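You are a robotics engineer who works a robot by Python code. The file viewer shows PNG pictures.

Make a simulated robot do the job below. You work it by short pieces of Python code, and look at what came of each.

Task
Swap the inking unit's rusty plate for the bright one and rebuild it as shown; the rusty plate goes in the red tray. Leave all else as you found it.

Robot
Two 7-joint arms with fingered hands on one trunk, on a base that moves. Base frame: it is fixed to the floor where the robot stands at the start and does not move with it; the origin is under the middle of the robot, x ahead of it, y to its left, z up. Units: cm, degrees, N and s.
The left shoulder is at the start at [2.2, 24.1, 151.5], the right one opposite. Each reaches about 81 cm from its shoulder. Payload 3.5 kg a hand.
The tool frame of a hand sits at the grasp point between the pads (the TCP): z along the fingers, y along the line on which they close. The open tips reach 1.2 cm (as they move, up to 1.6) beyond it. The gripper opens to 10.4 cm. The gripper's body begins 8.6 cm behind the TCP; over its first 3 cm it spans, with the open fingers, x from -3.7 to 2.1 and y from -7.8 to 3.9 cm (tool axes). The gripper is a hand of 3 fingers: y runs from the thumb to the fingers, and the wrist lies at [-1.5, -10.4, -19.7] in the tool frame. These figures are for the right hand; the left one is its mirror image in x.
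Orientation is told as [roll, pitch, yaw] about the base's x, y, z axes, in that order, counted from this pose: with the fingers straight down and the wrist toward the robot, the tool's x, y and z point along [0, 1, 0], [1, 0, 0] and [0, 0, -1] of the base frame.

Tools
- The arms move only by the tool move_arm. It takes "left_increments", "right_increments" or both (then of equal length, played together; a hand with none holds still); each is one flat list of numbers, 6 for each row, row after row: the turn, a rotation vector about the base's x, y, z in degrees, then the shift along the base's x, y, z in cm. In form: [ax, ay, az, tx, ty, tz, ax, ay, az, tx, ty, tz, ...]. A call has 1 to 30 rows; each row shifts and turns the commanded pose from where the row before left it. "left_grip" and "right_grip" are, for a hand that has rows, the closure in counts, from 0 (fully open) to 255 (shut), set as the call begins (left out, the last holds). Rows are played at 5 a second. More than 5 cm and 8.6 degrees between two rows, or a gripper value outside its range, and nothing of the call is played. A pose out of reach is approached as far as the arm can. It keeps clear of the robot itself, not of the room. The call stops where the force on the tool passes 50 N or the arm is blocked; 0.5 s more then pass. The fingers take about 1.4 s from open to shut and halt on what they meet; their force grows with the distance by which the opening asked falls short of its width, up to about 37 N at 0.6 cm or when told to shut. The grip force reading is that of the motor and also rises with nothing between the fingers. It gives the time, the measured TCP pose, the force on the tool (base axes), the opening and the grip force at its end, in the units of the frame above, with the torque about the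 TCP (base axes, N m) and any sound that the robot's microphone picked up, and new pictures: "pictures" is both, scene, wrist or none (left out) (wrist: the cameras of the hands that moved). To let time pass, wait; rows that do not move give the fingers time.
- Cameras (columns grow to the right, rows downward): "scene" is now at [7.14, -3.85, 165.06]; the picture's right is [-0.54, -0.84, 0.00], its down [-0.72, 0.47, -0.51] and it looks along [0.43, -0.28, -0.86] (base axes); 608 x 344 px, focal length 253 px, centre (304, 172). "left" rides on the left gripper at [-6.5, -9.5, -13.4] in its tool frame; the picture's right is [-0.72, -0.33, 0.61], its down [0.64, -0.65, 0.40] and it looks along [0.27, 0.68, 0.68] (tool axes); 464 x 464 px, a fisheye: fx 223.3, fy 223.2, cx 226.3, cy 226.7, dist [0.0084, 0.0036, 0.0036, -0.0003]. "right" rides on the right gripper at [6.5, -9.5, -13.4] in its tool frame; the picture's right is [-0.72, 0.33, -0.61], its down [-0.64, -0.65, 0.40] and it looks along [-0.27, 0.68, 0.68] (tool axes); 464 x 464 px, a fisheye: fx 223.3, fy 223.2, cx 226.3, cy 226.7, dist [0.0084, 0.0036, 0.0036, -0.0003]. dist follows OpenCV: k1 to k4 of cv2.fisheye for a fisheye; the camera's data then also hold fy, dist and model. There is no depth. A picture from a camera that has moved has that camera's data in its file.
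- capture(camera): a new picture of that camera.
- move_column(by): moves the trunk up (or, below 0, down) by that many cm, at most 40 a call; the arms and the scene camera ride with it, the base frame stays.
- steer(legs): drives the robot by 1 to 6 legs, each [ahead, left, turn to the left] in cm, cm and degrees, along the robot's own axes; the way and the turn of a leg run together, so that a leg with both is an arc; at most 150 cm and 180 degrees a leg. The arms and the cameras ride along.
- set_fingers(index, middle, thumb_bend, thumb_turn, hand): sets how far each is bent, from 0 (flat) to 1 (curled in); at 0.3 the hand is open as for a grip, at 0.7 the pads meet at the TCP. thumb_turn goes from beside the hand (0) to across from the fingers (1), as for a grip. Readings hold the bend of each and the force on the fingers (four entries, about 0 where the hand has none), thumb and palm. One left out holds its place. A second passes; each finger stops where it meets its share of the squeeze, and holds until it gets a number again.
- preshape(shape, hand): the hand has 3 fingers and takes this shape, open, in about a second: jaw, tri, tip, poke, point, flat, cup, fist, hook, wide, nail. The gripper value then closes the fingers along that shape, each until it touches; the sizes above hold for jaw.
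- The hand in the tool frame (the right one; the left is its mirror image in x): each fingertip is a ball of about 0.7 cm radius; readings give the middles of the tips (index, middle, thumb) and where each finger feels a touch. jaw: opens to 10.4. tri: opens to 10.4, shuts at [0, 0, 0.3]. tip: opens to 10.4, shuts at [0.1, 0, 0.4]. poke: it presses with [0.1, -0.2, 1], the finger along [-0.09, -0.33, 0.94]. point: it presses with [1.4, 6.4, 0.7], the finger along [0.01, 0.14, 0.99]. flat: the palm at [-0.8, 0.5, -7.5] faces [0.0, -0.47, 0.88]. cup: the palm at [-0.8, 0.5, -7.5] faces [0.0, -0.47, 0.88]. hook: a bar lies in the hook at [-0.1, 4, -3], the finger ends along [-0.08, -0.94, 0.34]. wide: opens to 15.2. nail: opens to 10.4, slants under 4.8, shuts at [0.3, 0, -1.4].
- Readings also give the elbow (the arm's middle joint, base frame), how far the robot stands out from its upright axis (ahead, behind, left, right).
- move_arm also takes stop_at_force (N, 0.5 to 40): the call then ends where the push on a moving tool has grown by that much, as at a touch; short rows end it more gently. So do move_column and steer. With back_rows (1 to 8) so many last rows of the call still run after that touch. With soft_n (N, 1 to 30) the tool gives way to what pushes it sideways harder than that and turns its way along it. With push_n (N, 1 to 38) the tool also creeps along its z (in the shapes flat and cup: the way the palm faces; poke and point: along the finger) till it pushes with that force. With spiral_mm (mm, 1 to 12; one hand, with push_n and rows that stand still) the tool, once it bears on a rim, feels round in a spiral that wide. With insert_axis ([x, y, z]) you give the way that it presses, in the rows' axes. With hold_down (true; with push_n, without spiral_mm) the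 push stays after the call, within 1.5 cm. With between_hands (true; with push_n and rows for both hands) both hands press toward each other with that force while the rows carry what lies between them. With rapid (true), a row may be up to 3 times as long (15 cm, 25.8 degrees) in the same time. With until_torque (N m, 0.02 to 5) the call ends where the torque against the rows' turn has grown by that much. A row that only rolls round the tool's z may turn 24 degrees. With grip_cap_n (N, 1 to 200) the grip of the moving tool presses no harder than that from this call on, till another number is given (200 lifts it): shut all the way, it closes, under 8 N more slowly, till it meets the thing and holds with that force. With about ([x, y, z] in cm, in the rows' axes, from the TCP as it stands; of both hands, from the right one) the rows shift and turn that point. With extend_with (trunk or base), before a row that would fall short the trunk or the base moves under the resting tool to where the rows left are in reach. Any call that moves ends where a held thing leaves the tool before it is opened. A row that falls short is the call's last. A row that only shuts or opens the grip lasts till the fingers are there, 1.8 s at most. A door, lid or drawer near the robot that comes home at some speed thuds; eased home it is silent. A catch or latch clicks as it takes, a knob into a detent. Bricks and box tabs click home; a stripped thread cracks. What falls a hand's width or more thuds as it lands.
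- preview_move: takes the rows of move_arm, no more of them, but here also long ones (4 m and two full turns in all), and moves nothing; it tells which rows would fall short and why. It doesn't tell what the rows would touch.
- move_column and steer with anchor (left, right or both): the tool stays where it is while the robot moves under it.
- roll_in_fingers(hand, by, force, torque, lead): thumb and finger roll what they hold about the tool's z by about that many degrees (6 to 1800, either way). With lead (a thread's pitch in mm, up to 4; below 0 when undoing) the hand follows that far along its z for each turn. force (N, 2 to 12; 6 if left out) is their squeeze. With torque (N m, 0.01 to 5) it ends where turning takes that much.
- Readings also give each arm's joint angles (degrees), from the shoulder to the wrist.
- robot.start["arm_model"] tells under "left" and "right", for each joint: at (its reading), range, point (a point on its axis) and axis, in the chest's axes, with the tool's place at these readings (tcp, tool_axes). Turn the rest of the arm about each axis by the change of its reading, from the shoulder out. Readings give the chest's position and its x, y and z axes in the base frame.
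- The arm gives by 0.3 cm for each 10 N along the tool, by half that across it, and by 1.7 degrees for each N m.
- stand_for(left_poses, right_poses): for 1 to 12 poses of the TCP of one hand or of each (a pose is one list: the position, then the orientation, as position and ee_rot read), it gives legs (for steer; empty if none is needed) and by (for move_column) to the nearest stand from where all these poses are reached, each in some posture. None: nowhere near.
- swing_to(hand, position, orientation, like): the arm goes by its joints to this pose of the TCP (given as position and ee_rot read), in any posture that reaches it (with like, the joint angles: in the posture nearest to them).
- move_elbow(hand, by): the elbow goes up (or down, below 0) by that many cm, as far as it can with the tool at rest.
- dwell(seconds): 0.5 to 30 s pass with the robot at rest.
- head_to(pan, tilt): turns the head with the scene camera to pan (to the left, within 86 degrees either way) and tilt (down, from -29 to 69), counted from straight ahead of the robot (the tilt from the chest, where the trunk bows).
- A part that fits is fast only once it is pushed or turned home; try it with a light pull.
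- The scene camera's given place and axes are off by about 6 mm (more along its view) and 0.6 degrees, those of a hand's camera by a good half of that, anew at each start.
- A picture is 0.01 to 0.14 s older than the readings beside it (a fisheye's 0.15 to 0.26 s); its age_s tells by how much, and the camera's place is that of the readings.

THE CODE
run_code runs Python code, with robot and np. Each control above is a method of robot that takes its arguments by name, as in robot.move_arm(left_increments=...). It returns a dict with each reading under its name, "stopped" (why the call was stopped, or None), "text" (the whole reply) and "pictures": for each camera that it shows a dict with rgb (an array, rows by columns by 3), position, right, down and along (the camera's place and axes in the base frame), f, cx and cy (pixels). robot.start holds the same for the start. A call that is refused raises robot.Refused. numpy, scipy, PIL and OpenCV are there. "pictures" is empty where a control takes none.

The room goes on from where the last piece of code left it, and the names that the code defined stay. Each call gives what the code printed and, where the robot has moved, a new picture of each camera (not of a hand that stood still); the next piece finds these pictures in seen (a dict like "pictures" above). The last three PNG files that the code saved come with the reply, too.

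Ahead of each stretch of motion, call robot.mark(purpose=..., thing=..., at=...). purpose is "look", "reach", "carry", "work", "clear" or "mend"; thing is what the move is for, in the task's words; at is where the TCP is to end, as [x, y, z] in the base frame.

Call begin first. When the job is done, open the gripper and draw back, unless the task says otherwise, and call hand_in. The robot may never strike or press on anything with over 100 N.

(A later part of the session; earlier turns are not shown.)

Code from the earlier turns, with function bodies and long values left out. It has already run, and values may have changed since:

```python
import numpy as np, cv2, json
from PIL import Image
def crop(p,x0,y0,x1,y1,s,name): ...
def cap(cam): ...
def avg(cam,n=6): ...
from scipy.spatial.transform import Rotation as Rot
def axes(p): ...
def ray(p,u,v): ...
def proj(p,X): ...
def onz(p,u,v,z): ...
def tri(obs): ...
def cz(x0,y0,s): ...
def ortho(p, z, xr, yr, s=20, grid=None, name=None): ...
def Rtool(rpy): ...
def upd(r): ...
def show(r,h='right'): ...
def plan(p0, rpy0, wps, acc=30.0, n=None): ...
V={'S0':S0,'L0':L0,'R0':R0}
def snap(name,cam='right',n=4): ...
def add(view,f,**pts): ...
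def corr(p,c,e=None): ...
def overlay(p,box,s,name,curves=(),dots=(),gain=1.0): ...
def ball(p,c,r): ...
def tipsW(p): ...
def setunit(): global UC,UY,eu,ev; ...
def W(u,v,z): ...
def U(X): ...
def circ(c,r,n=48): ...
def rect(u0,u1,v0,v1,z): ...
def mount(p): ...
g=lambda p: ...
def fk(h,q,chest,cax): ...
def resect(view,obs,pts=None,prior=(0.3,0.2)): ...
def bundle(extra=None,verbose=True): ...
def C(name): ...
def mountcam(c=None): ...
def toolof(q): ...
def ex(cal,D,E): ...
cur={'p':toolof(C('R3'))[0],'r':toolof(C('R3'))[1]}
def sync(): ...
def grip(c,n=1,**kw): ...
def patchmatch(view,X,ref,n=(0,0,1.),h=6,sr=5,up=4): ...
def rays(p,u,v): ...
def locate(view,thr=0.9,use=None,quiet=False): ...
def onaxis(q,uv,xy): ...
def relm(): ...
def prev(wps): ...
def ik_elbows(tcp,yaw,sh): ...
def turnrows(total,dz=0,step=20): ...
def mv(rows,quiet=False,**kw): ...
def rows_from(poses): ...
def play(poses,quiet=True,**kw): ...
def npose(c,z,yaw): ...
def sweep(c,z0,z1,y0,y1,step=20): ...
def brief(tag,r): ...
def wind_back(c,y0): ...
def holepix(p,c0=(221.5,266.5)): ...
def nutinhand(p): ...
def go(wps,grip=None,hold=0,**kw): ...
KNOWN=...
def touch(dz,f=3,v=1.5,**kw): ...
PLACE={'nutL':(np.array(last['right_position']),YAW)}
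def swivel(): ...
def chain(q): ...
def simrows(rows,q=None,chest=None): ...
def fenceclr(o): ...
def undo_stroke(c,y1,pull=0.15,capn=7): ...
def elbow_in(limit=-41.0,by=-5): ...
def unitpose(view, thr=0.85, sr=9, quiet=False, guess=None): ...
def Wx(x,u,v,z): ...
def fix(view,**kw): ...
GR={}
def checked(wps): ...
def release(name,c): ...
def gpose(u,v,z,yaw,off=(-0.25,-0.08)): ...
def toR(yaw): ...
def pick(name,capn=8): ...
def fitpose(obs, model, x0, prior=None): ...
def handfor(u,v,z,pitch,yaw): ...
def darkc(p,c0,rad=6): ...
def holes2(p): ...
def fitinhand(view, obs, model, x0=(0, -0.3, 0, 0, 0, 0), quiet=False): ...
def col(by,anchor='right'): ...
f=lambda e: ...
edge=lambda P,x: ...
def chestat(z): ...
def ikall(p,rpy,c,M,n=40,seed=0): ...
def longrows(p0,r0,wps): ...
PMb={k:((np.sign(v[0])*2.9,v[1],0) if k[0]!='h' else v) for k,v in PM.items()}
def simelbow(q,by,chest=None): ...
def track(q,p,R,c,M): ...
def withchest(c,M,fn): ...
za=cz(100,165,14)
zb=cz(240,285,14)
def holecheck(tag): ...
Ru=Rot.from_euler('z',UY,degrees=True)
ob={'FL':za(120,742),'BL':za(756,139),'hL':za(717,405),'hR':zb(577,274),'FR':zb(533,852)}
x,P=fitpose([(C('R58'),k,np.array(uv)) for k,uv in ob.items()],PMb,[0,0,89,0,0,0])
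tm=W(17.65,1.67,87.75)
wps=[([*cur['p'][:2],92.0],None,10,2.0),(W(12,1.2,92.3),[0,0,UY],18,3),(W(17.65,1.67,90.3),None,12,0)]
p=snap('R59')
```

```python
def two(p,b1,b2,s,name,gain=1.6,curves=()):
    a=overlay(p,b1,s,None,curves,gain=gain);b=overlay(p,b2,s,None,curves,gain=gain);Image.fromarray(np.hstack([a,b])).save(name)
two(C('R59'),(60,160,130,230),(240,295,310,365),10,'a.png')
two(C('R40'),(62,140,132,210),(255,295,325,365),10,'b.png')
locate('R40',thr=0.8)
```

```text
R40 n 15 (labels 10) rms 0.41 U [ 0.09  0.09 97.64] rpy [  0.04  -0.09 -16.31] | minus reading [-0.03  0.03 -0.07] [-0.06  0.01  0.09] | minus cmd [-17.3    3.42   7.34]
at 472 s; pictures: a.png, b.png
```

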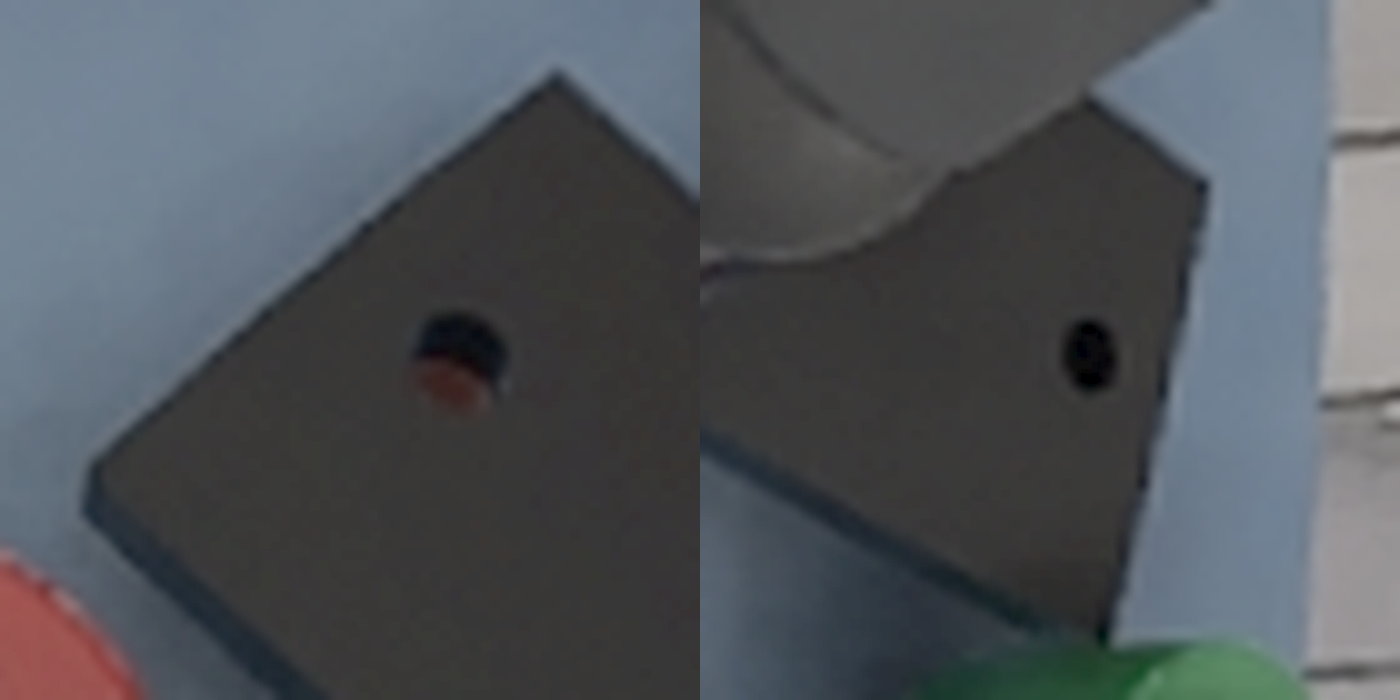

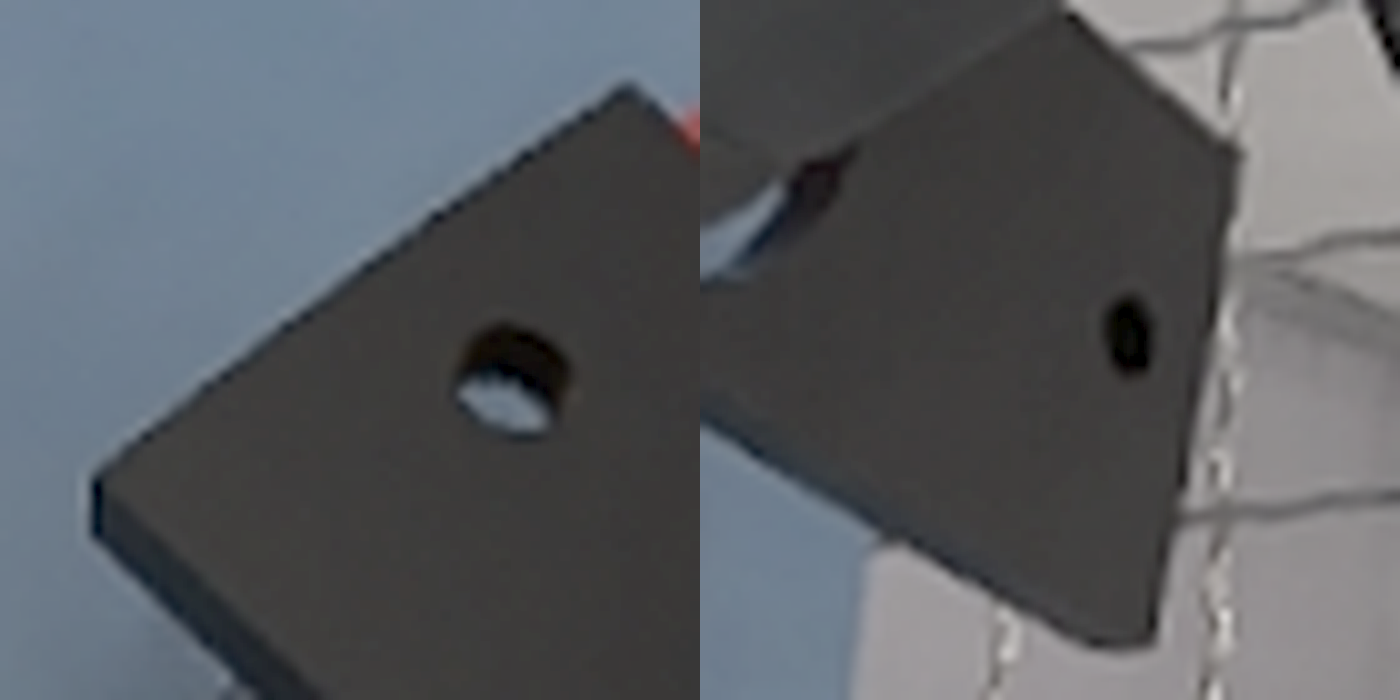

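```python
def twopts(b1,b2,s,d):
    w=(b1[2]-b1[0])*s
    return {k:np.array(cz(b1[0],b1[1],s)(*v) if v[0]<w else cz(b2[0],b2[1],s)(v[0]-w,v[1])) for k,v in d.items()}
def mk(hw,hl): return {'FL':(-hw,hl,0),'BL':(hw,hl,0),'BR':(hw,-hl,0),'FR':(-hw,-hl,0),'hL':(0,10.97,0),'hR':(0,-10.97,0)}
o40=twopts((62,140,132,210),(255,295,325,365),10,{'FL':(94,476),'BL':(630,80),'hL':(513,378),'BR':(1243,155),'FR':(1155,645),'hR':(1129,336)})
o59=twopts((60,160,130,230),(240,295,310,365),10,{'FL':(90,464),'BL':(557,67),'hL':(459,361),'BR':(1211,182),'hR':(1091,355)})
for hw in (2.9,3.0,3.1):
  for hl in (12.4,12.5):
    print(hw,hl);fitinhand('R40',o40,mk(hw,hl));fitinhand('R59',o59,mk(hw,hl))
```

```text
2.9 12.4
R40 x,y,top,roll(left up +),pitch,yaw [-0.25 -0.27  0.24  0.47 -0.75  0.47] res [ 0.4  0.1 -0.4 -0.1 -0.  -0.2 -0.1  0.4 -0.2 -0.4  0.4  0.3]
R59 x,y,top,roll(left up +),pitch,yaw [-0.25 -0.22 -2.33  0.71 -0.34  1.04] res [ 0.2  0.2 -0.1  0.  -0.1 -0.3 -0.1  0.2  0.1 -0.1]
2.9 12.5
R40 x,y,top,roll(left up +),pitch,yaw [-0.26 -0.21  0.15  0.29 -1.22  0.36] res [ 0.2 -0.2 -0.8 -0.3  0.4  0.3  0.3  0.6 -0.2 -0.5  0.   0. ]
R59 x,y,top,roll(left up +),pitch,yaw [-0.28 -0.17 -2.42  0.63 -0.63  1.01] res [ 0.1 -0.1 -0.5 -0.2  0.3  0.2  0.2  0.4 -0.1 -0.4]
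3.0 12.4
R40 x,y,top,roll(left up +),pitch,yaw [-0.18 -0.2   0.16 -0.1   0.2   0.09] res [-0.1  0.1  0.2  0.2 -0.  -0.3 -0.2 -0.4 -0.1  0.3  0.2  0.1]
R59 x,y,top,roll(left up +),pitch,yaw [-0.19 -0.19 -2.41 -0.02  0.79  0.53] res [-0.3  0.2  0.5  0.3 -0.2 -0.4 -0.1 -0.1  0.1  0. ]
3.0 12.5
R40 x,y,top,roll(left up +),pitch,yaw [-0.2  -0.14  0.07 -0.27 -0.26 -0.01] res [-0.2 -0.2 -0.2  0.   0.4  0.2  0.1 -0.2 -0.1  0.3 -0.1 -0.2]
R59 x,y,top,roll(left up +),pitch,yaw [-0.22 -0.13 -2.5  -0.09  0.51  0.51] res [-0.4 -0.1  0.1  0.2  0.3  0.   0.2  0.1 -0.2 -0.2]
3.1 12.4
R40 x,y,top,roll(left up +),pitch,yaw [-0.12 -0.14  0.09 -0.61  1.15 -0.27] res [-0.6  0.1  0.8  0.6  0.  -0.4 -0.4 -1.2  0.   1.1  0.1 -0.2]
R59 x,y,top,roll(left up +),pitch,yaw [-0.13 -0.15 -2.48 -0.67  1.92  0.05] res [-0.8  0.1  1.1  0.7 -0.2 -0.5 -0.2 -0.5  0.1  0.2]
3.1 12.5
R40 x,y,top,roll(left up +),pitch,yaw [-0.14 -0.08 -0.   -0.76  0.7  -0.36] res [-0.7 -0.2  0.5  0.4  0.5  0.1 -0.1 -1.   0.   1.1 -0.2 -0.4]
R59 x,y,top,roll(left up +),pitch,yaw [-0.16 -0.1  -2.57 -0.74  1.64  0.03] res [-0.9 -0.1  0.8  0.5  0.3 -0.1  0.1 -0.3 -0.2 -0. ]
at 472 s; pictures: none, as the robot has not moved
```

```python
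MM=mk(3.0,12.5)
r=go([(W(17.65,1.66,87.75),[0,0,UY+0.3],5,0)],stop_at_force=6)
r=pick('mask2',14)
assert r['right_finger forces'][4]>6 and r['right_opening']>5.2
hov=gpose(0,0,97.5,UY,(-0.2,-0.14))
robot.mark(purpose='carry',thing='mask',at=[float(hov[0]),float(hov[1]),89.8])
wps=[(W(17.65,1.66,98.0),None,14,4),(W(3,0.45,98.1),[0,0,UY],16,1.2),(hov,None,8,0)]
r=go(checked(wps),hold=2)
p=snap('R60');t,rp=locate('R60',thr=0.85)
two(C('R60'),(62,140,132,210),(255,295,325,365),10,'a.png')
```

```text
go(3 rows) t 473.3 pos [71.75, -30.39, 87.69] rot [-0.1, 0.0, -16.2] F [0.7, 0.9, -0.6] M [0.0, -0.03, 0.01] open 7.55 ff [0.1, 0.0, 0.1, 0.0, 0.0, 0.0] touch None elbow [33.89, -30.48, 113.12] j6 -50.7 out 47.1 []
   reading-cmd [ 0.01 -0.04 -0.06] [-0.1   0.   -0.19] U(reading) [17.67  1.62 87.69] stopped None []
grip mask2 t 475.2 pos [71.77, -30.38, 87.7] rot [-0.1, 0.0, -16.2] F [0.13, -0.31, 0.2] M [0.02, 0.02, 0.04] open 5.36 ff [8.7, 4.7, 0.0, 0.1, 13.1, 0.1] touch [[0.59, 2.74, 0.38], [-1.06, 2.67, 0.39], [0.02, -3.23, 0.18]] elbow [33.89, -30.48, 113.12] j6 -50.7 out 46.9 []
   tips [[0.62, 3.17, 0.44], [-1.09, 3.25, 0.34], [-0.03, -3.82, 0.29]]
fence clearance 10.5 every row is in reach
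go(14 rows) t 478.1 pos [54.64, -26.82, 97.61] rot [0.0, -0.1, -16.2] F [-0.03, -0.54, -1.22] M [-0.03, -0.01, -0.02] open 5.35 ff [8.4, 5.2, 0.0, 0.0, 13.6, 0.1] touch [[0.7, 2.66, 0.35], [-1.08, 2.68, 0.32], [-0.07, -3.31, 0.29]] elbow [19.58, -36.61, 110.31] j6 -81.5 out 46.0 []
   reading-cmd [0.11 0.01 0.11] [ 0.   -0.1   0.11] U(reading) [ 0.25  0.24 97.61] stopped None []
R60 n 15 (labels 10) rms 0.37 U [ 0.18  0.28 97.5 ] rpy [  0.06  -0.06 -16.18] | minus reading [-0.06  0.05 -0.11] [0.06 0.04 0.02] | minus cmd [ 0.06  0.06 -0.  ]
at 478 s; pictures: scene, right, a.png
```

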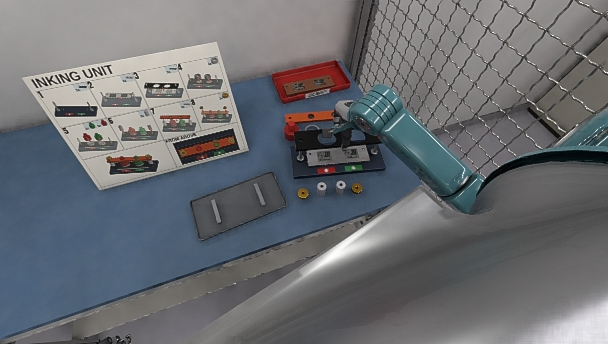

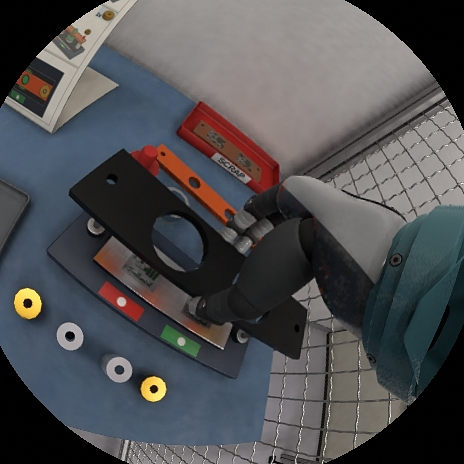

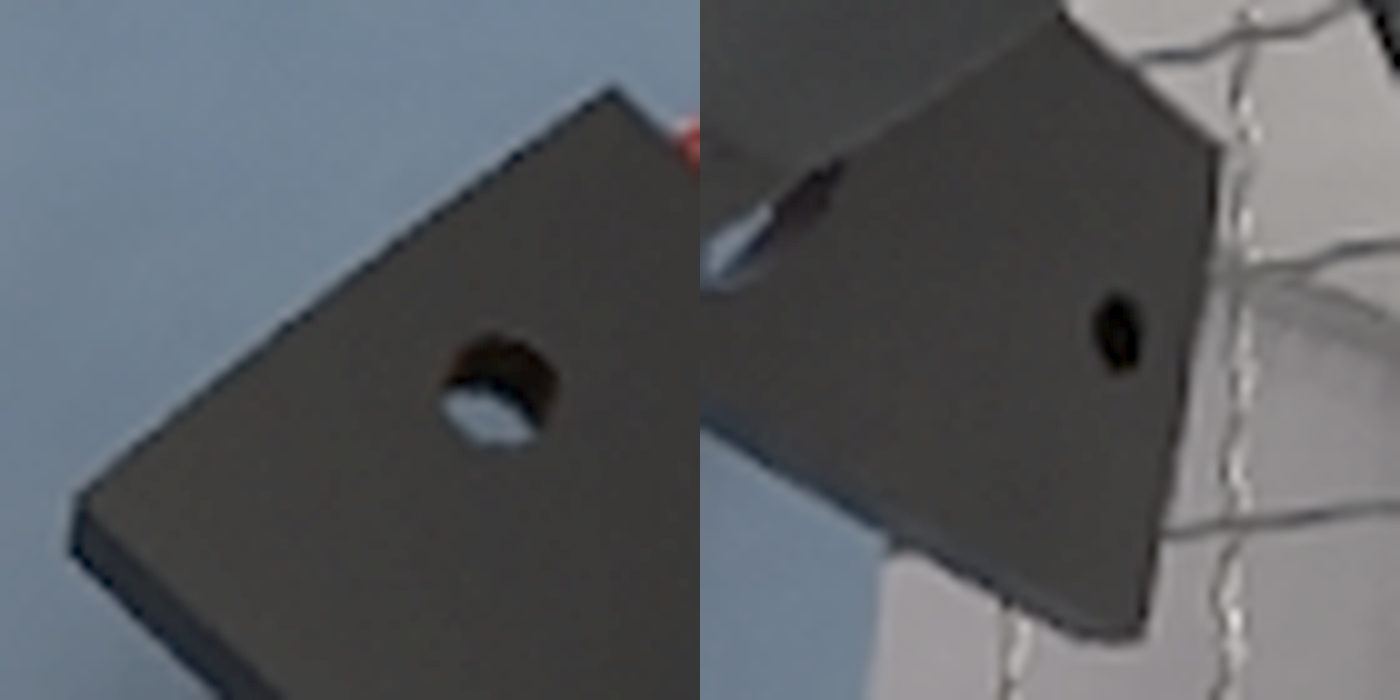

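```python
o60=twopts((62,140,132,210),(255,295,325,365),10,{'FL':(75,496),'BL':(614,84),'hL':(499,389),'BR':(1224,150),'FR':(1143,638),'hR':(1118,334)})
fitinhand('R60',o60,MM)
def report(view,o,M_,th,z0):
    x,P=fitpose([(C(view),k,uv) for k,uv in o.items()],M_,[0,0,z0,0,0,0]);out=[]
    for k in ('hL','hR'):
        m=np.array(M_[k],float);m[2]=-th;b=U(W(*x[:3])+(Ru*Rot.from_euler('xyz',x[3:],degrees=True)).apply(m));print('  ',k,'top',U(P(x,k)),'bottom',b);out.append(b)
    return x,out
report('R40',o40,MM,0.7,97.7);report('R60',o60,MM,0.7,97.5)
print(V['Rg_mask']['tcp']);locate('Rg_mask',thr=0.8)
```

```text
R60 x,y,top,roll(left up +),pitch,yaw [-0.25 -0.23  0.04  0.72  0.09  0.95] res [-0.2 -0.2 -0.2 -0.1  0.5  0.4  0.2 -0.1  0.   0.4 -0.3 -0.3]
pose [-0.06 -0.11 97.71 -0.22 -0.35 -0.01] sd [0.02 0.04 0.03 0.28 0.41 0.18] res px [-0.2 -0.2 -0.2  0.   0.4  0.2  0.1 -0.2 -0.1  0.3 -0.1 -0.2]
   hL top [-0.05 10.86 97.67] bottom [-0.05 10.86 96.97]
   hR top [ -0.06 -11.08  97.76] bottom [ -0.05 -11.08  97.06]
pose [-0.06  0.02 97.53  0.78  0.02  1.08] sd [0.02 0.03 0.03 0.27 0.41 0.18] res px [-0.2 -0.2 -0.2 -0.1  0.5  0.4  0.2 -0.1  0.   0.4 -0.3 -0.3]
   hL top [-0.26 10.99 97.68] bottom [-0.26 11.   96.98]
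   hR top [  0.15 -10.95  97.38] bottom [  0.15 -10.94  96.68]
[ 54.42 -26.8   89.83]
Rg_mask n 10 (labels 10) rms 1.9 U [ 0.06  0.17 89.77] rpy [  0.05  -0.11 -16.19] | minus reading [ 0.02 -0.03 -0.06] [-0.05  0.09  0.11] | minus cmd [-0.09 -0.   -7.73]
at 478 s; pictures: none, as the robot has not moved
```

```python
fix('R60',thr=0.85,quiet=True)
def urow(du,dv,dz,rx=0,ry=0,rz=0): return np.r_[Ru.apply([rx,ry,rz]),Ru.apply([du,dv,dz])]
def step(rows,**kw):
    rows=np.array(rows,float);r=mv(rows,quiet=True,**kw);brief('step',r);print('   stopped',r['stopped'],[(k,r[k]) for k in r if k not in KNOWN])
    if r['stopped']: sync()
    else:
        cur['p']=cur['p']+rows[:,3:].sum(0);cur['r']=cur['r']+rows[:,:3].sum(0)
    return r
r=step([urow(0.03,-0.06,-0.15,-0.6,0,-1.05),urow(0,0,-0.2),urow(0,0,-0.3),urow(0,0,-0.3),urow(0,0,-0.3),urow(0,0,-0.3),urow(0,0,0)],stop_at_force=2.5)
p=snap('R61');t,rp=locate('R61',thr=0.85)
two(C('R61'),(62,140,132,210),(255,295,325,365),10,'a.png')
```

```text
step t 479.8 pos [54.71, -27.02, 95.86] rot [-0.8, -0.1, -17.5] F [-0.2, 0.7, -1.0] M [0.01, 0.01, -0.02] open 5.35 ff [8.4, 5.3, 0.0, 0.0, 13.6, 0.0] touch [[0.53, 2.72, 0.28], [-1.14, 2.74, 0.37], [-0.05, -3.25, 0.26]] elbow [19.31, -36.04, 110.29] j6 -79.8 out 45.4 []
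   stopped None []
R61 n 13 (labels 10) rms 0.48 U [ 0.23  0.14 95.94] rpy [ -0.84   0.05 -17.47] | minus reading [-0.12  0.11  0.08] [-0.04  0.15  0.03] | minus cmd [-0.   -0.08 -0.01]
at 480 s; pictures: scene, right, a.png
```

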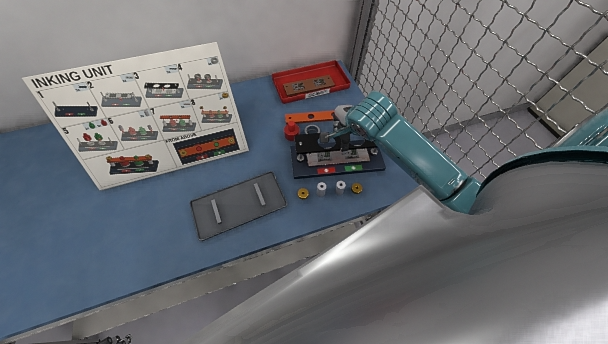

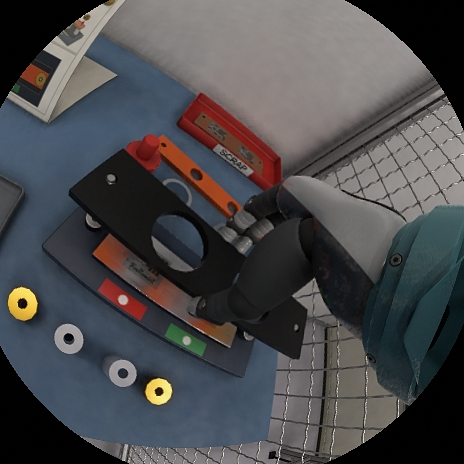

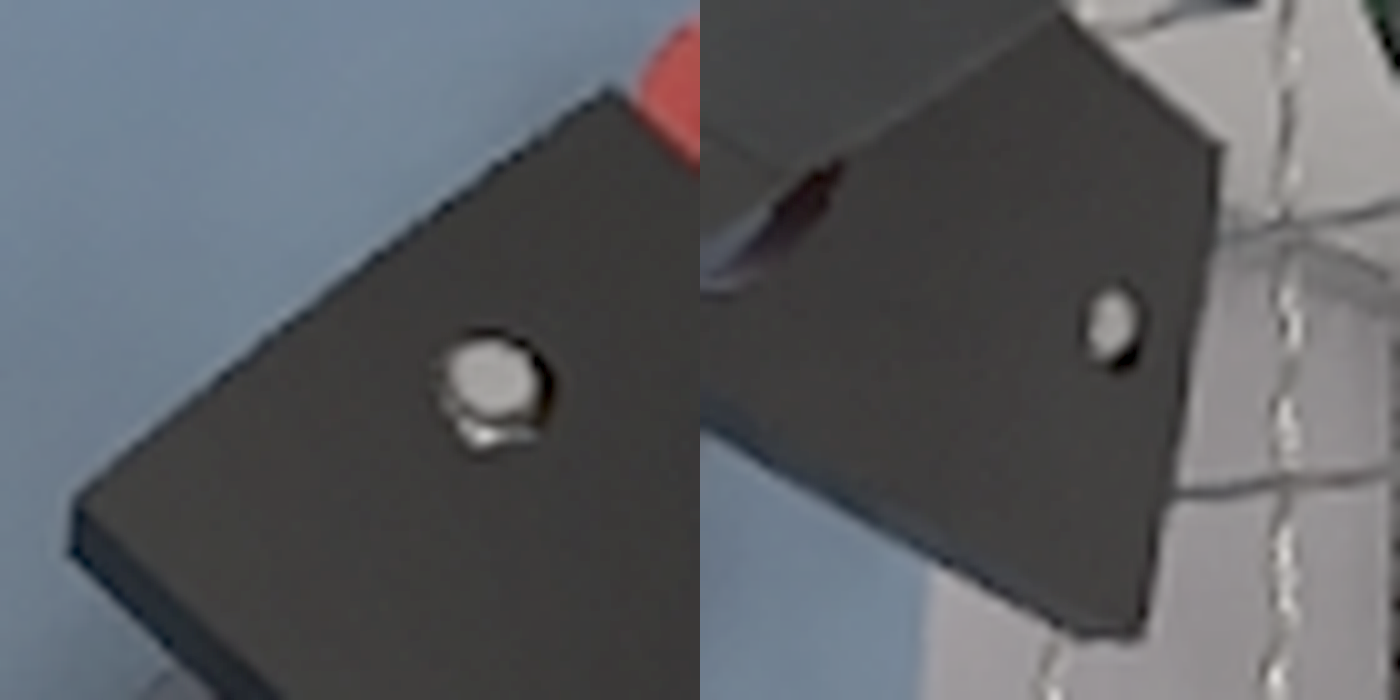

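```python
rows=[urow(0,0.03,-0.5)]+[urow(0,0,-0.5)]*10+[urow(0,0,-0.3)]*2+[urow(0,0,-0.15)]*3
r=step(rows,stop_at_force=3)
p=snap('R62');t,rp=locate('R62',thr=0.8)
two(C('R62'),(62,140,132,210),(255,295,325,365),10,'a.png');two(C('Rg_mask'),(62,140,132,210),(255,295,325,365),10,'b.png')
```

```text
step t 480.8 pos [54.69, -26.88, 95.53] rot [-0.8, -0.1, -17.5] F [0.8, 0.7, 0.9] M [-0.01, 0.0, 0.01] open 5.36 ff [8.5, 5.3, 0.0, 0.0, 13.6, 0.1] touch [[0.53, 2.62, 0.39], [-1.13, 2.68, 0.29], [-0.12, -3.49, 0.34]] elbow [19.37, -36.27, 110.09] j6 -79.0 out 45.2 []
   stopped stopped in row 3 (right hand): the force on the tool changed by as much as was asked; the commanded pose now lies on the row's line, as far along as the tool got [('stopped in row 3 (right hand)', "the force on the tool changed by as much as was asked; the commanded pose now lies on the row's line, as far along as the tool got")]
R62 n 13 (labels 10) rms 0.59 U [ 0.26  0.16 95.54] rpy [ -0.8    0.02 -17.48] | minus reading [-0.06 -0.02  0.01] [-0.    0.12  0.02] | minus cmd [-0.06 -0.02  0.01]
at 481 s; pictures: scene, right, a.png, b.png
```

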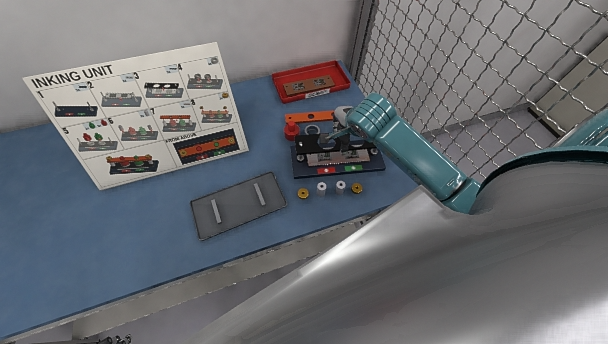

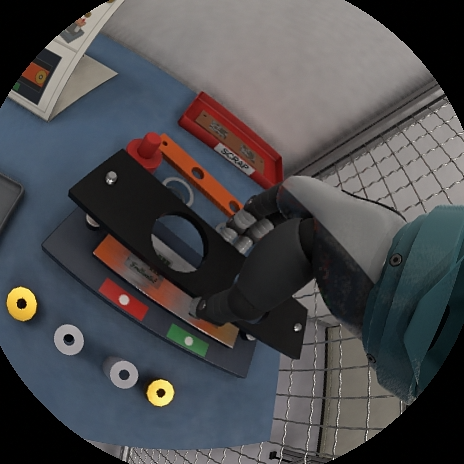

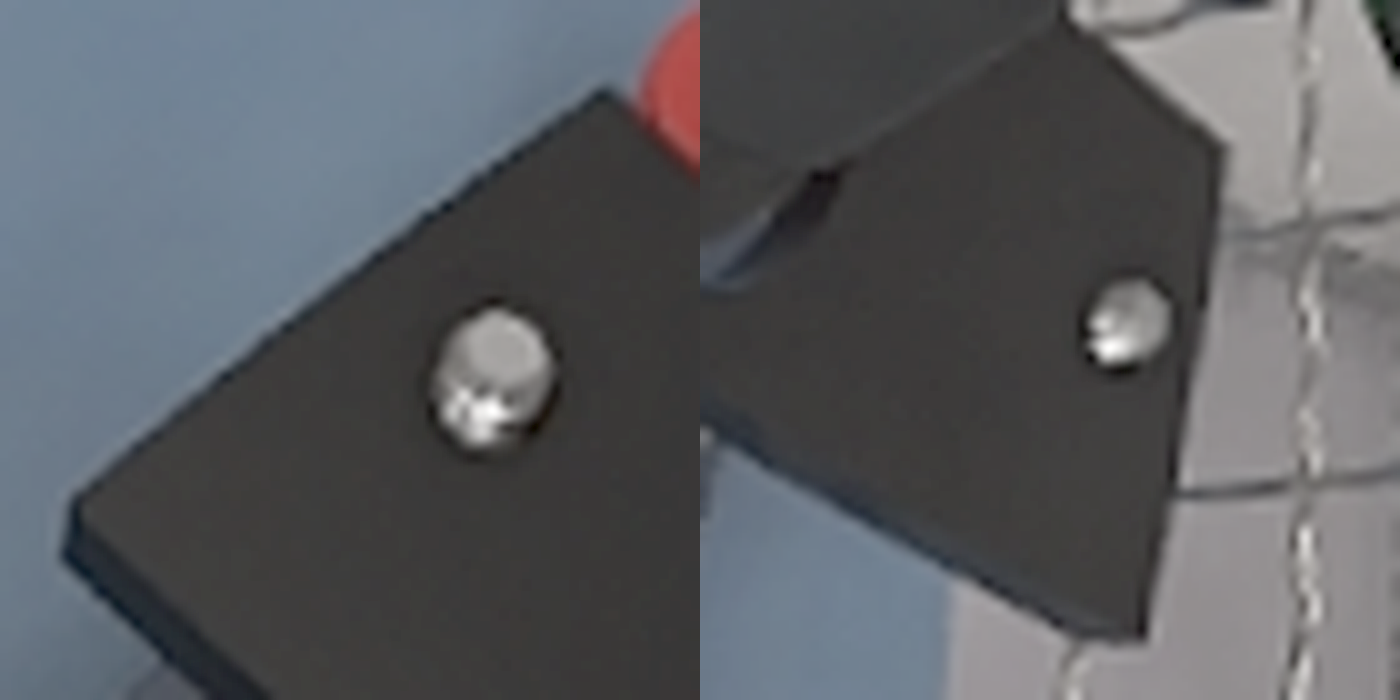

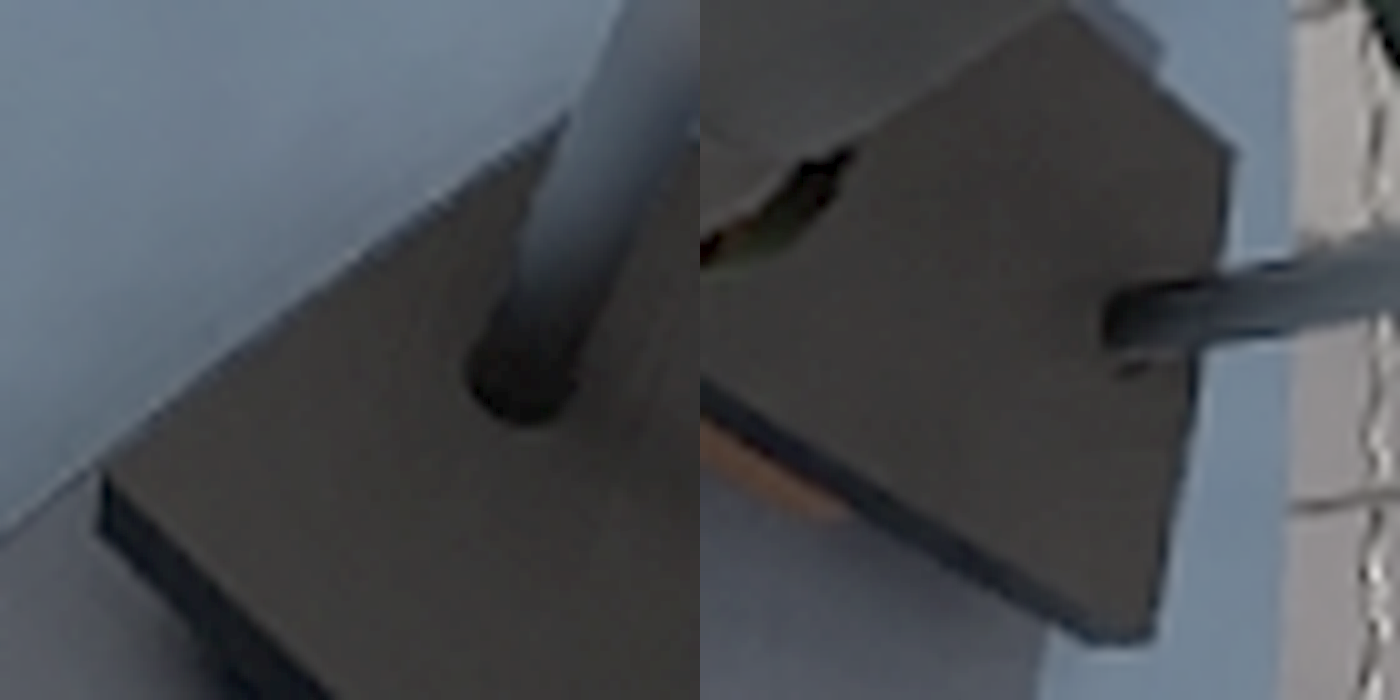

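```python
fix('R62',thr=0.8,quiet=True)
rows=[urow(0.02,0.07,-0.1,0.15,0,0.1)]+[urow(0,0,-0.3)]+[urow(0,0,-0.45)]*10+[urow(0,0,-0.3)]*2+[urow(0,0,-0.15)]*3
r=step(rows,stop_at_force=5)
p=snap('R63');t,rp=locate('R63',thr=0.8)
two(C('R63'),(62,140,132,210),(255,295,325,365),10,'a.png')
```

```text
step t 484.4 pos [54.66, -26.83, 89.68] rot [-0.8, -0.1, -17.4] F [2.0, 0.0, 0.0] M [0.03, 0.01, 0.01] open 5.35 ff [9.5, 5.6, 0.0, 0.0, 12.9, 0.0] touch [[0.55, 2.61, 0.41], [-1.18, 2.71, 0.32], [-0.07, -3.46, 0.26]] elbow [17.99, -34.62, 109.28] j6 -68.1 out 43.6 []
   stopped None []
R63 n 10 (labels 10) rms 1.03 U [ 0.26  0.23 89.79] rpy [ -0.7   -0.07 -17.44] | minus reading [-0.   -0.    0.11] [ 0.1   0.03 -0.04] | minus cmd [-0.01  0.    0.2 ]
at 484 s; pictures: scene, right, a.png
```

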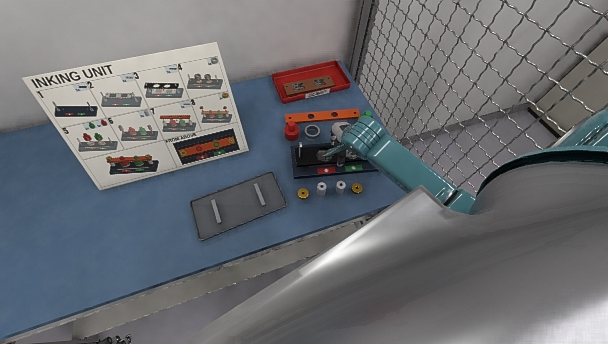

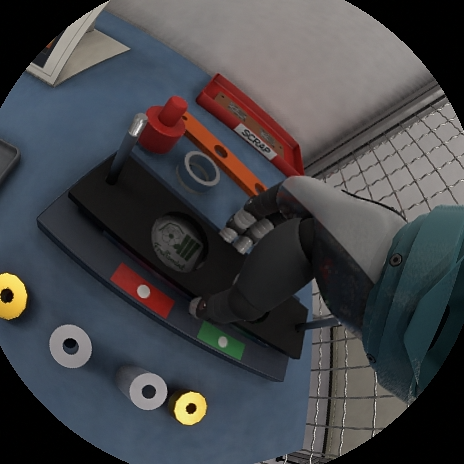

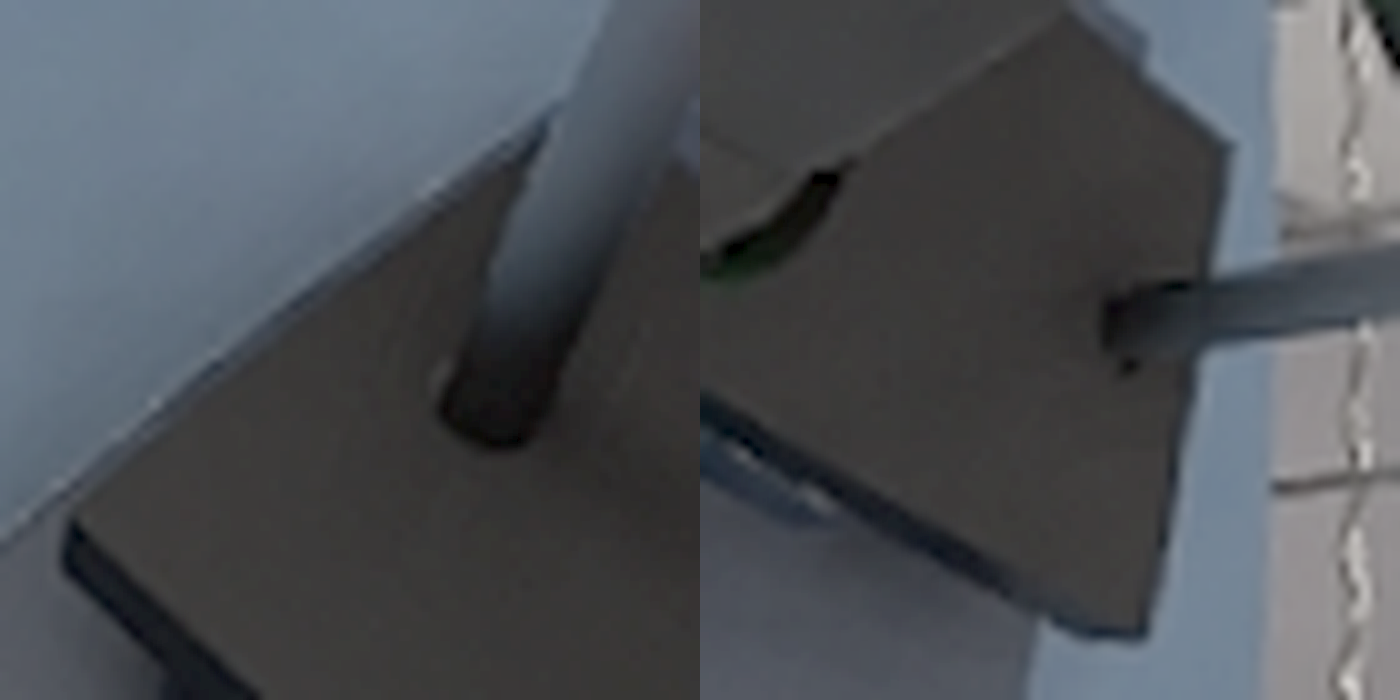

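```python
robot.mark(purpose='clear',thing='mask',at=[float(c) for c in cur['p']])
release('mask2',76)
p=snap('R64');fix('R64',thr=0.8)
o64=twopts((62,140,132,210),(255,295,325,365),10,{})
two(C('R64'),(62,140,132,210),(255,295,325,365),10,'a.png')
def ringfit(q,c0,r_in=1.9,r_out=2.4,free_z=True):
    # maximise brightness contrast of the ring's top face
    from scipy.ndimage import map_coordinates
    from scipy.optimize import minimize
    g=q['rgb'].astype(float).mean(2)
    def val(c,r):
        uv=proj(q,circ(c,r,120));return map_coordinates(g,[uv[:,1],uv[:,0]],order=1)
    def f(x):
        c=np.array([x[0],x[1],x[2] if free_z else c0[2]]);d=0.07
        return -(np.minimum(val(c,r_out-d)-val(c,r_out+d),60).mean()+np.minimum(val(c,r_in+d)-val(c,r_in-d),60).mean())
    s=minimize(f,c0,method='Nelder-Mead',options=dict(initial_simplex=np.vstack([c0,c0+np.eye(3)*0.2]),xatol=1e-3));return (s.x if free_z else np.r_[s.x[:2],c0[2]]),-s.fun
q=C('R59');RC={}
for n,c0 in (('L',W(10.5,6.17,87.9)),('R',W(10.5,-3.0,87.9))):
    c,sc=ringfit(q,c0);c2,sc2=ringfit(q,c0,free_z=False);print(n,U(c),sc,U(c2),sc2);RC[n]=c
overlay(q,(70,260,260,410),6,'b.png',[circ(RC[n],rr) for n in RC for rr in (1.9,2.4)])
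print(V['Rg_ringR']['tcp'],U(V['Rg_ringR']['tcp']),GR['ringR']['r']['right_touch'],GR['ringG']['r']['right_touch'])
```

```text
released mask2 7.25 [0.88, 0.0, 0.14] []
R64 n 9 (labels 9) rms 1.06 U [ 0.19  0.16 89.61] rpy [ -0.69  -0.   -17.43] | minus reading [-0.06  0.07 -0.1 ] [ 0.01 -0.    0.07] | minus cmd [-0.11 -0.04  0.02]
L [10.51  5.96 88.13] 114.08948142597362 [10.56  5.91 87.9 ] 109.98511199237649
R [10.36 -3.23 88.36] 117.22640760892031 [11.24  0.61 87.9 ] 12.807191548417336
[ 55.68 -23.08  91.01] [ 0.19  4.12 91.01] [[0.5, 2.08, 0.5], [-1.03, 2.01, 0.44], [-0.15, -2.53, 0.3]] [[0.72, 2.43, 1.01], [-1.58, 2.57, 1.2], [-0.17, -2.72, 0.27]]
at 486 s; pictures: scene, right, a.png, b.png
```

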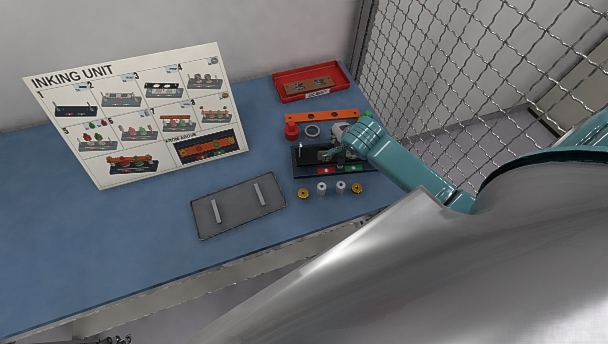

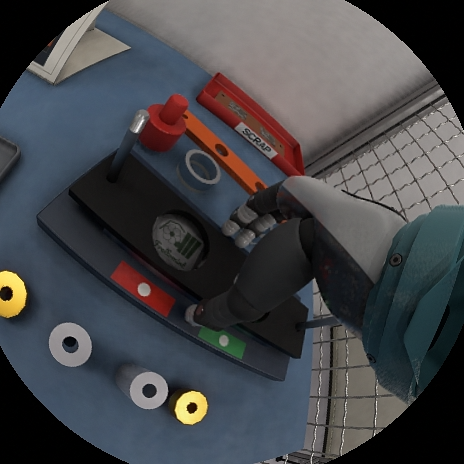

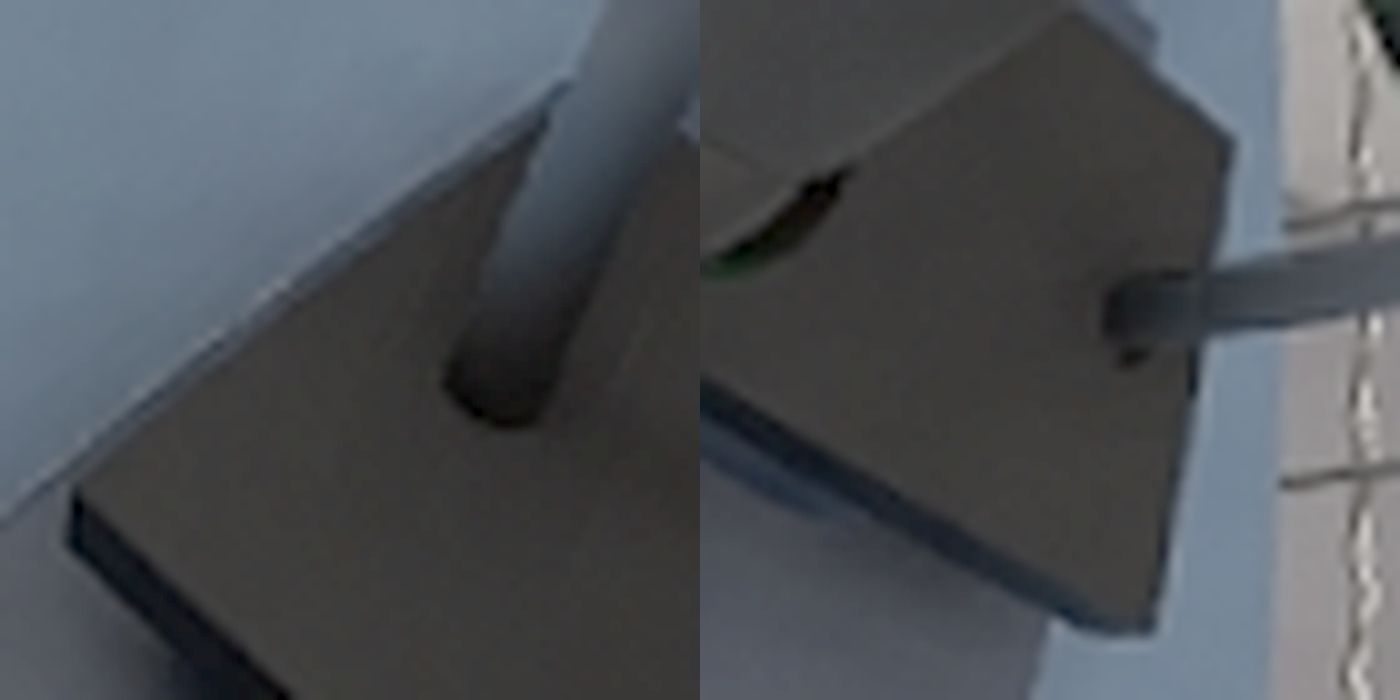

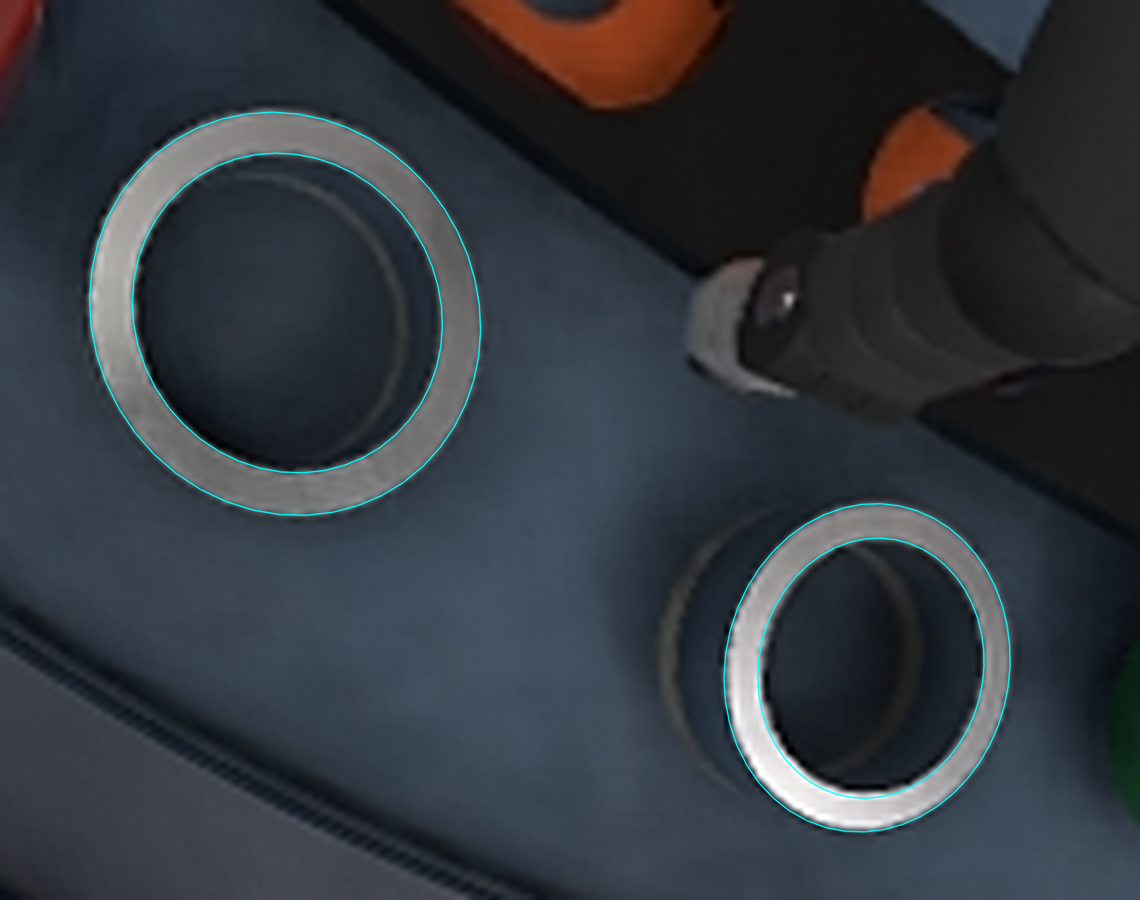

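```python
o64=twopts((62,140,132,210),(255,295,325,365),10,{'FL':(73,488),'BR':(1237,137),'FR':(1153,630)})
oG=twopts((62,140,132,210),(255,295,325,365),10,{'FL':(101,470),'BR':(1240,152),'FR':(1153,642)})
xm,_=fitpose([(C('R64'),k,uv) for k,uv in o64.items()],MM,[0,0,89.8,0,0,0],prior=[.1,.1,1,.5,.5,.5])
xo,_=fitpose([(C('Rg_mask'),k,uv) for k,uv in oG.items()],MM,[0,0,89.8,0,0,0],prior=[.1,.1,1,.5,.5,.5])
assert abs(xm[2]-xo[2])<0.2
g=gpose(10.5,5.97,88.22,UY,(-0.22,-0.18))
robot.mark(purpose='reach',thing='left ring',at=[float(c) for c in g])
wps=[([*cur['p'][:2],92.6],None,10,1.6),([*g[:2],92.6],[0,0,UY],16,2.2),([*g[:2],89.5],None,9,0),(g,None,4,0)]
r=go(checked(wps),grip=98,hold=1)
assert abs(r['right_contact_force'][2])<3
r=pick('ringL',8)
p=V['Rg_ringL'];crop(p,170,200,270,320,8,'a.png')
```

```text
pose [ 0.01 -0.05 89.74 -0.19 -0.16  0.03] sd [0.03 0.05 0.06 0.38 0.36 0.2 ] res px [-0.  -0.  -0.1 -0.1  0.1  0.1]
pose [-0.01 -0.04 89.79 -0.14  0.03  0.07] sd [0.03 0.05 0.06 0.38 0.36 0.21] res px [ 0.  -0.  -0.  -0.2 -0.   0.1]
fence clearance 11.8 every row is in reach
go(12 rows) t 488.3 pos [66.34, -23.92, 88.26] rot [0.1, -0.2, -16.4] F [-0.9, -0.5, -0.6] M [0.04, -0.01, 0.0] open 6.37 ff [0.1, 0.0, 0.0, 0.0, 0.0, 0.0] touch None elbow [29.08, -29.28, 109.65] j6 -61.3 out 40.2 []
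   reading-cmd [0.01 0.12 0.04] [ 0.1  -0.2  -0.09] U(reading) [10.66  6.31 88.26] stopped None []
grip ringL t 490.1 pos [66.34, -23.92, 88.26] rot [0.1, -0.2, -16.4] F [0.04, 0.02, 0.14] M [0.03, -0.02, -0.03] open 4.15 ff [4.8, 2.8, 0.1, 0.1, 7.3, 0.1] touch [[0.42, 2.27, 0.39], [-1.01, 2.18, 0.33], [-0.12, -2.34, 0.29]] elbow [29.08, -29.28, 109.65] j6 -61.3 out 40.2 []
   tips [[0.58, 2.59, 0.4], [-0.98, 2.71, 0.37], [-0.01, -2.91, 0.27]]
at 490 s; pictures: scene, right, a.png
```

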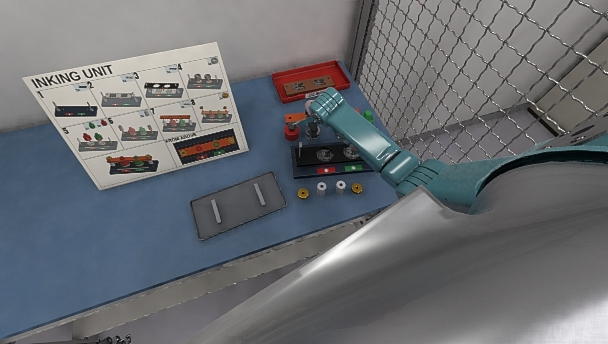

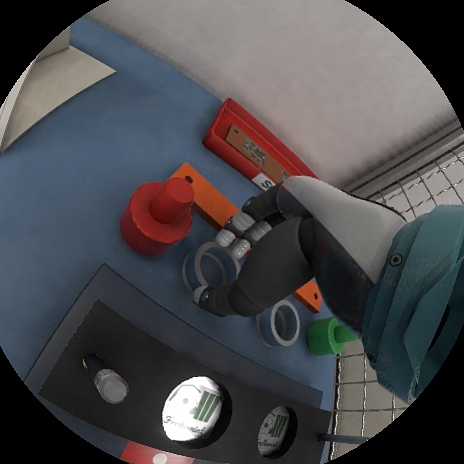

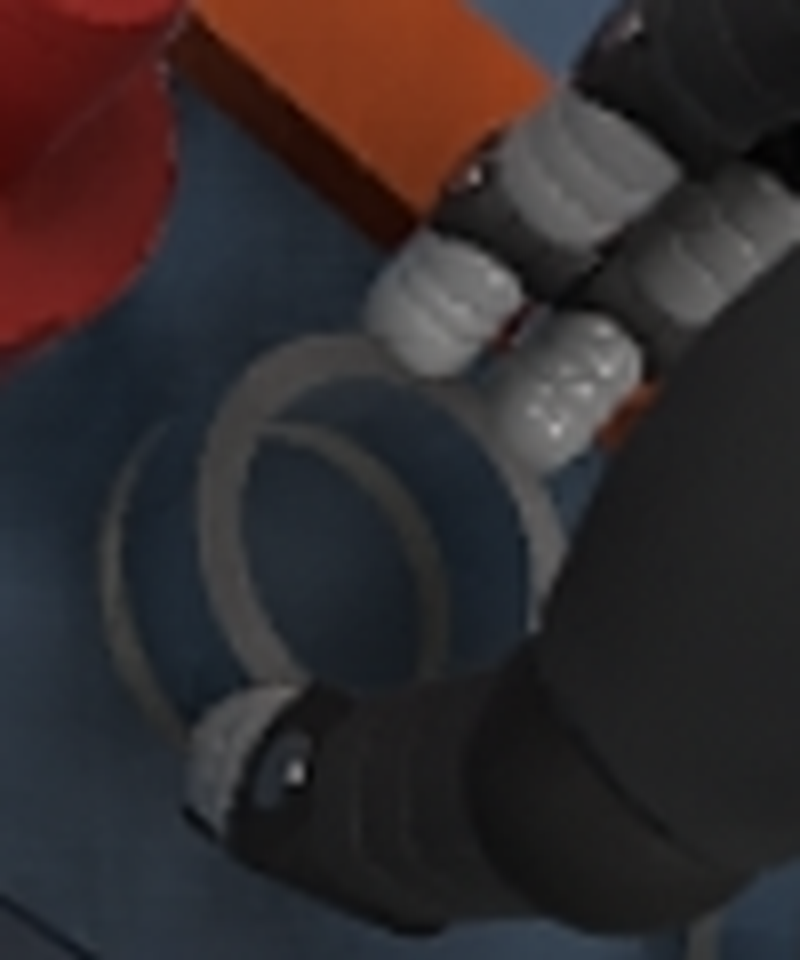

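```python
hov=gpose(0,3.97,92.15,UY,(-0.25,-0.15))
robot.mark(purpose='carry',thing='left ring',at=[float(hov[0]),float(hov[1]),90.9])
wps=[([*cur['p'][:2],93.0],None,10,2.0),([*hov[:2],93.0],None,14,0.8),(hov,None,5,0)]
r=go(checked(wps),hold=2)
p=snap('R65');fix('R65',thr=0.8)
q=C('R65');R_=Rtool(cur['r']);c=cur['p']+R_@[-0.25,-0.15,0]
overlay(q,(160,225,260,325),10,'a.png',[circ(c,2.4),circ(c,1.9),circ(c-[0,0,2],2.4),circ(W(0,3.97,89.76),2.55)],gain=1.7)
overlay(q,(160,225,260,325),10,'b.png',gain=1.7)
```

```text
fence clearance 14.3 every row is in reach
go(11 rows) t 492.8 pos [55.69, -23.02, 92.19] rot [0.1, 0.1, -16.1] F [0.0, -0.16, -1.03] M [0.0, 0.01, -0.04] open 4.12 ff [5.0, 2.7, 0.1, 0.0, 7.3, 0.1] touch [[0.38, 2.26, 0.43], [-0.98, 2.13, 0.44], [-0.05, -2.45, 0.27]] elbow [19.63, -32.94, 108.85] j6 -74.3 out 42.4 []
   reading-cmd [ 0.02 -0.05  0.04] [0.1  0.1  0.21] U(reading) [ 0.19  4.18 92.19] stopped None []
R65 n 14 (labels 10) rms 0.46 U [ 0.21  4.21 92.19] rpy [  0.13  -0.02 -16.02] | minus reading [ 0.03  0.02 -0.  ] [ 0.03 -0.12  0.08] | minus cmd [ 0.05 -0.02  0.04]
at 493 s; pictures: scene, right, a.png, b.png
```

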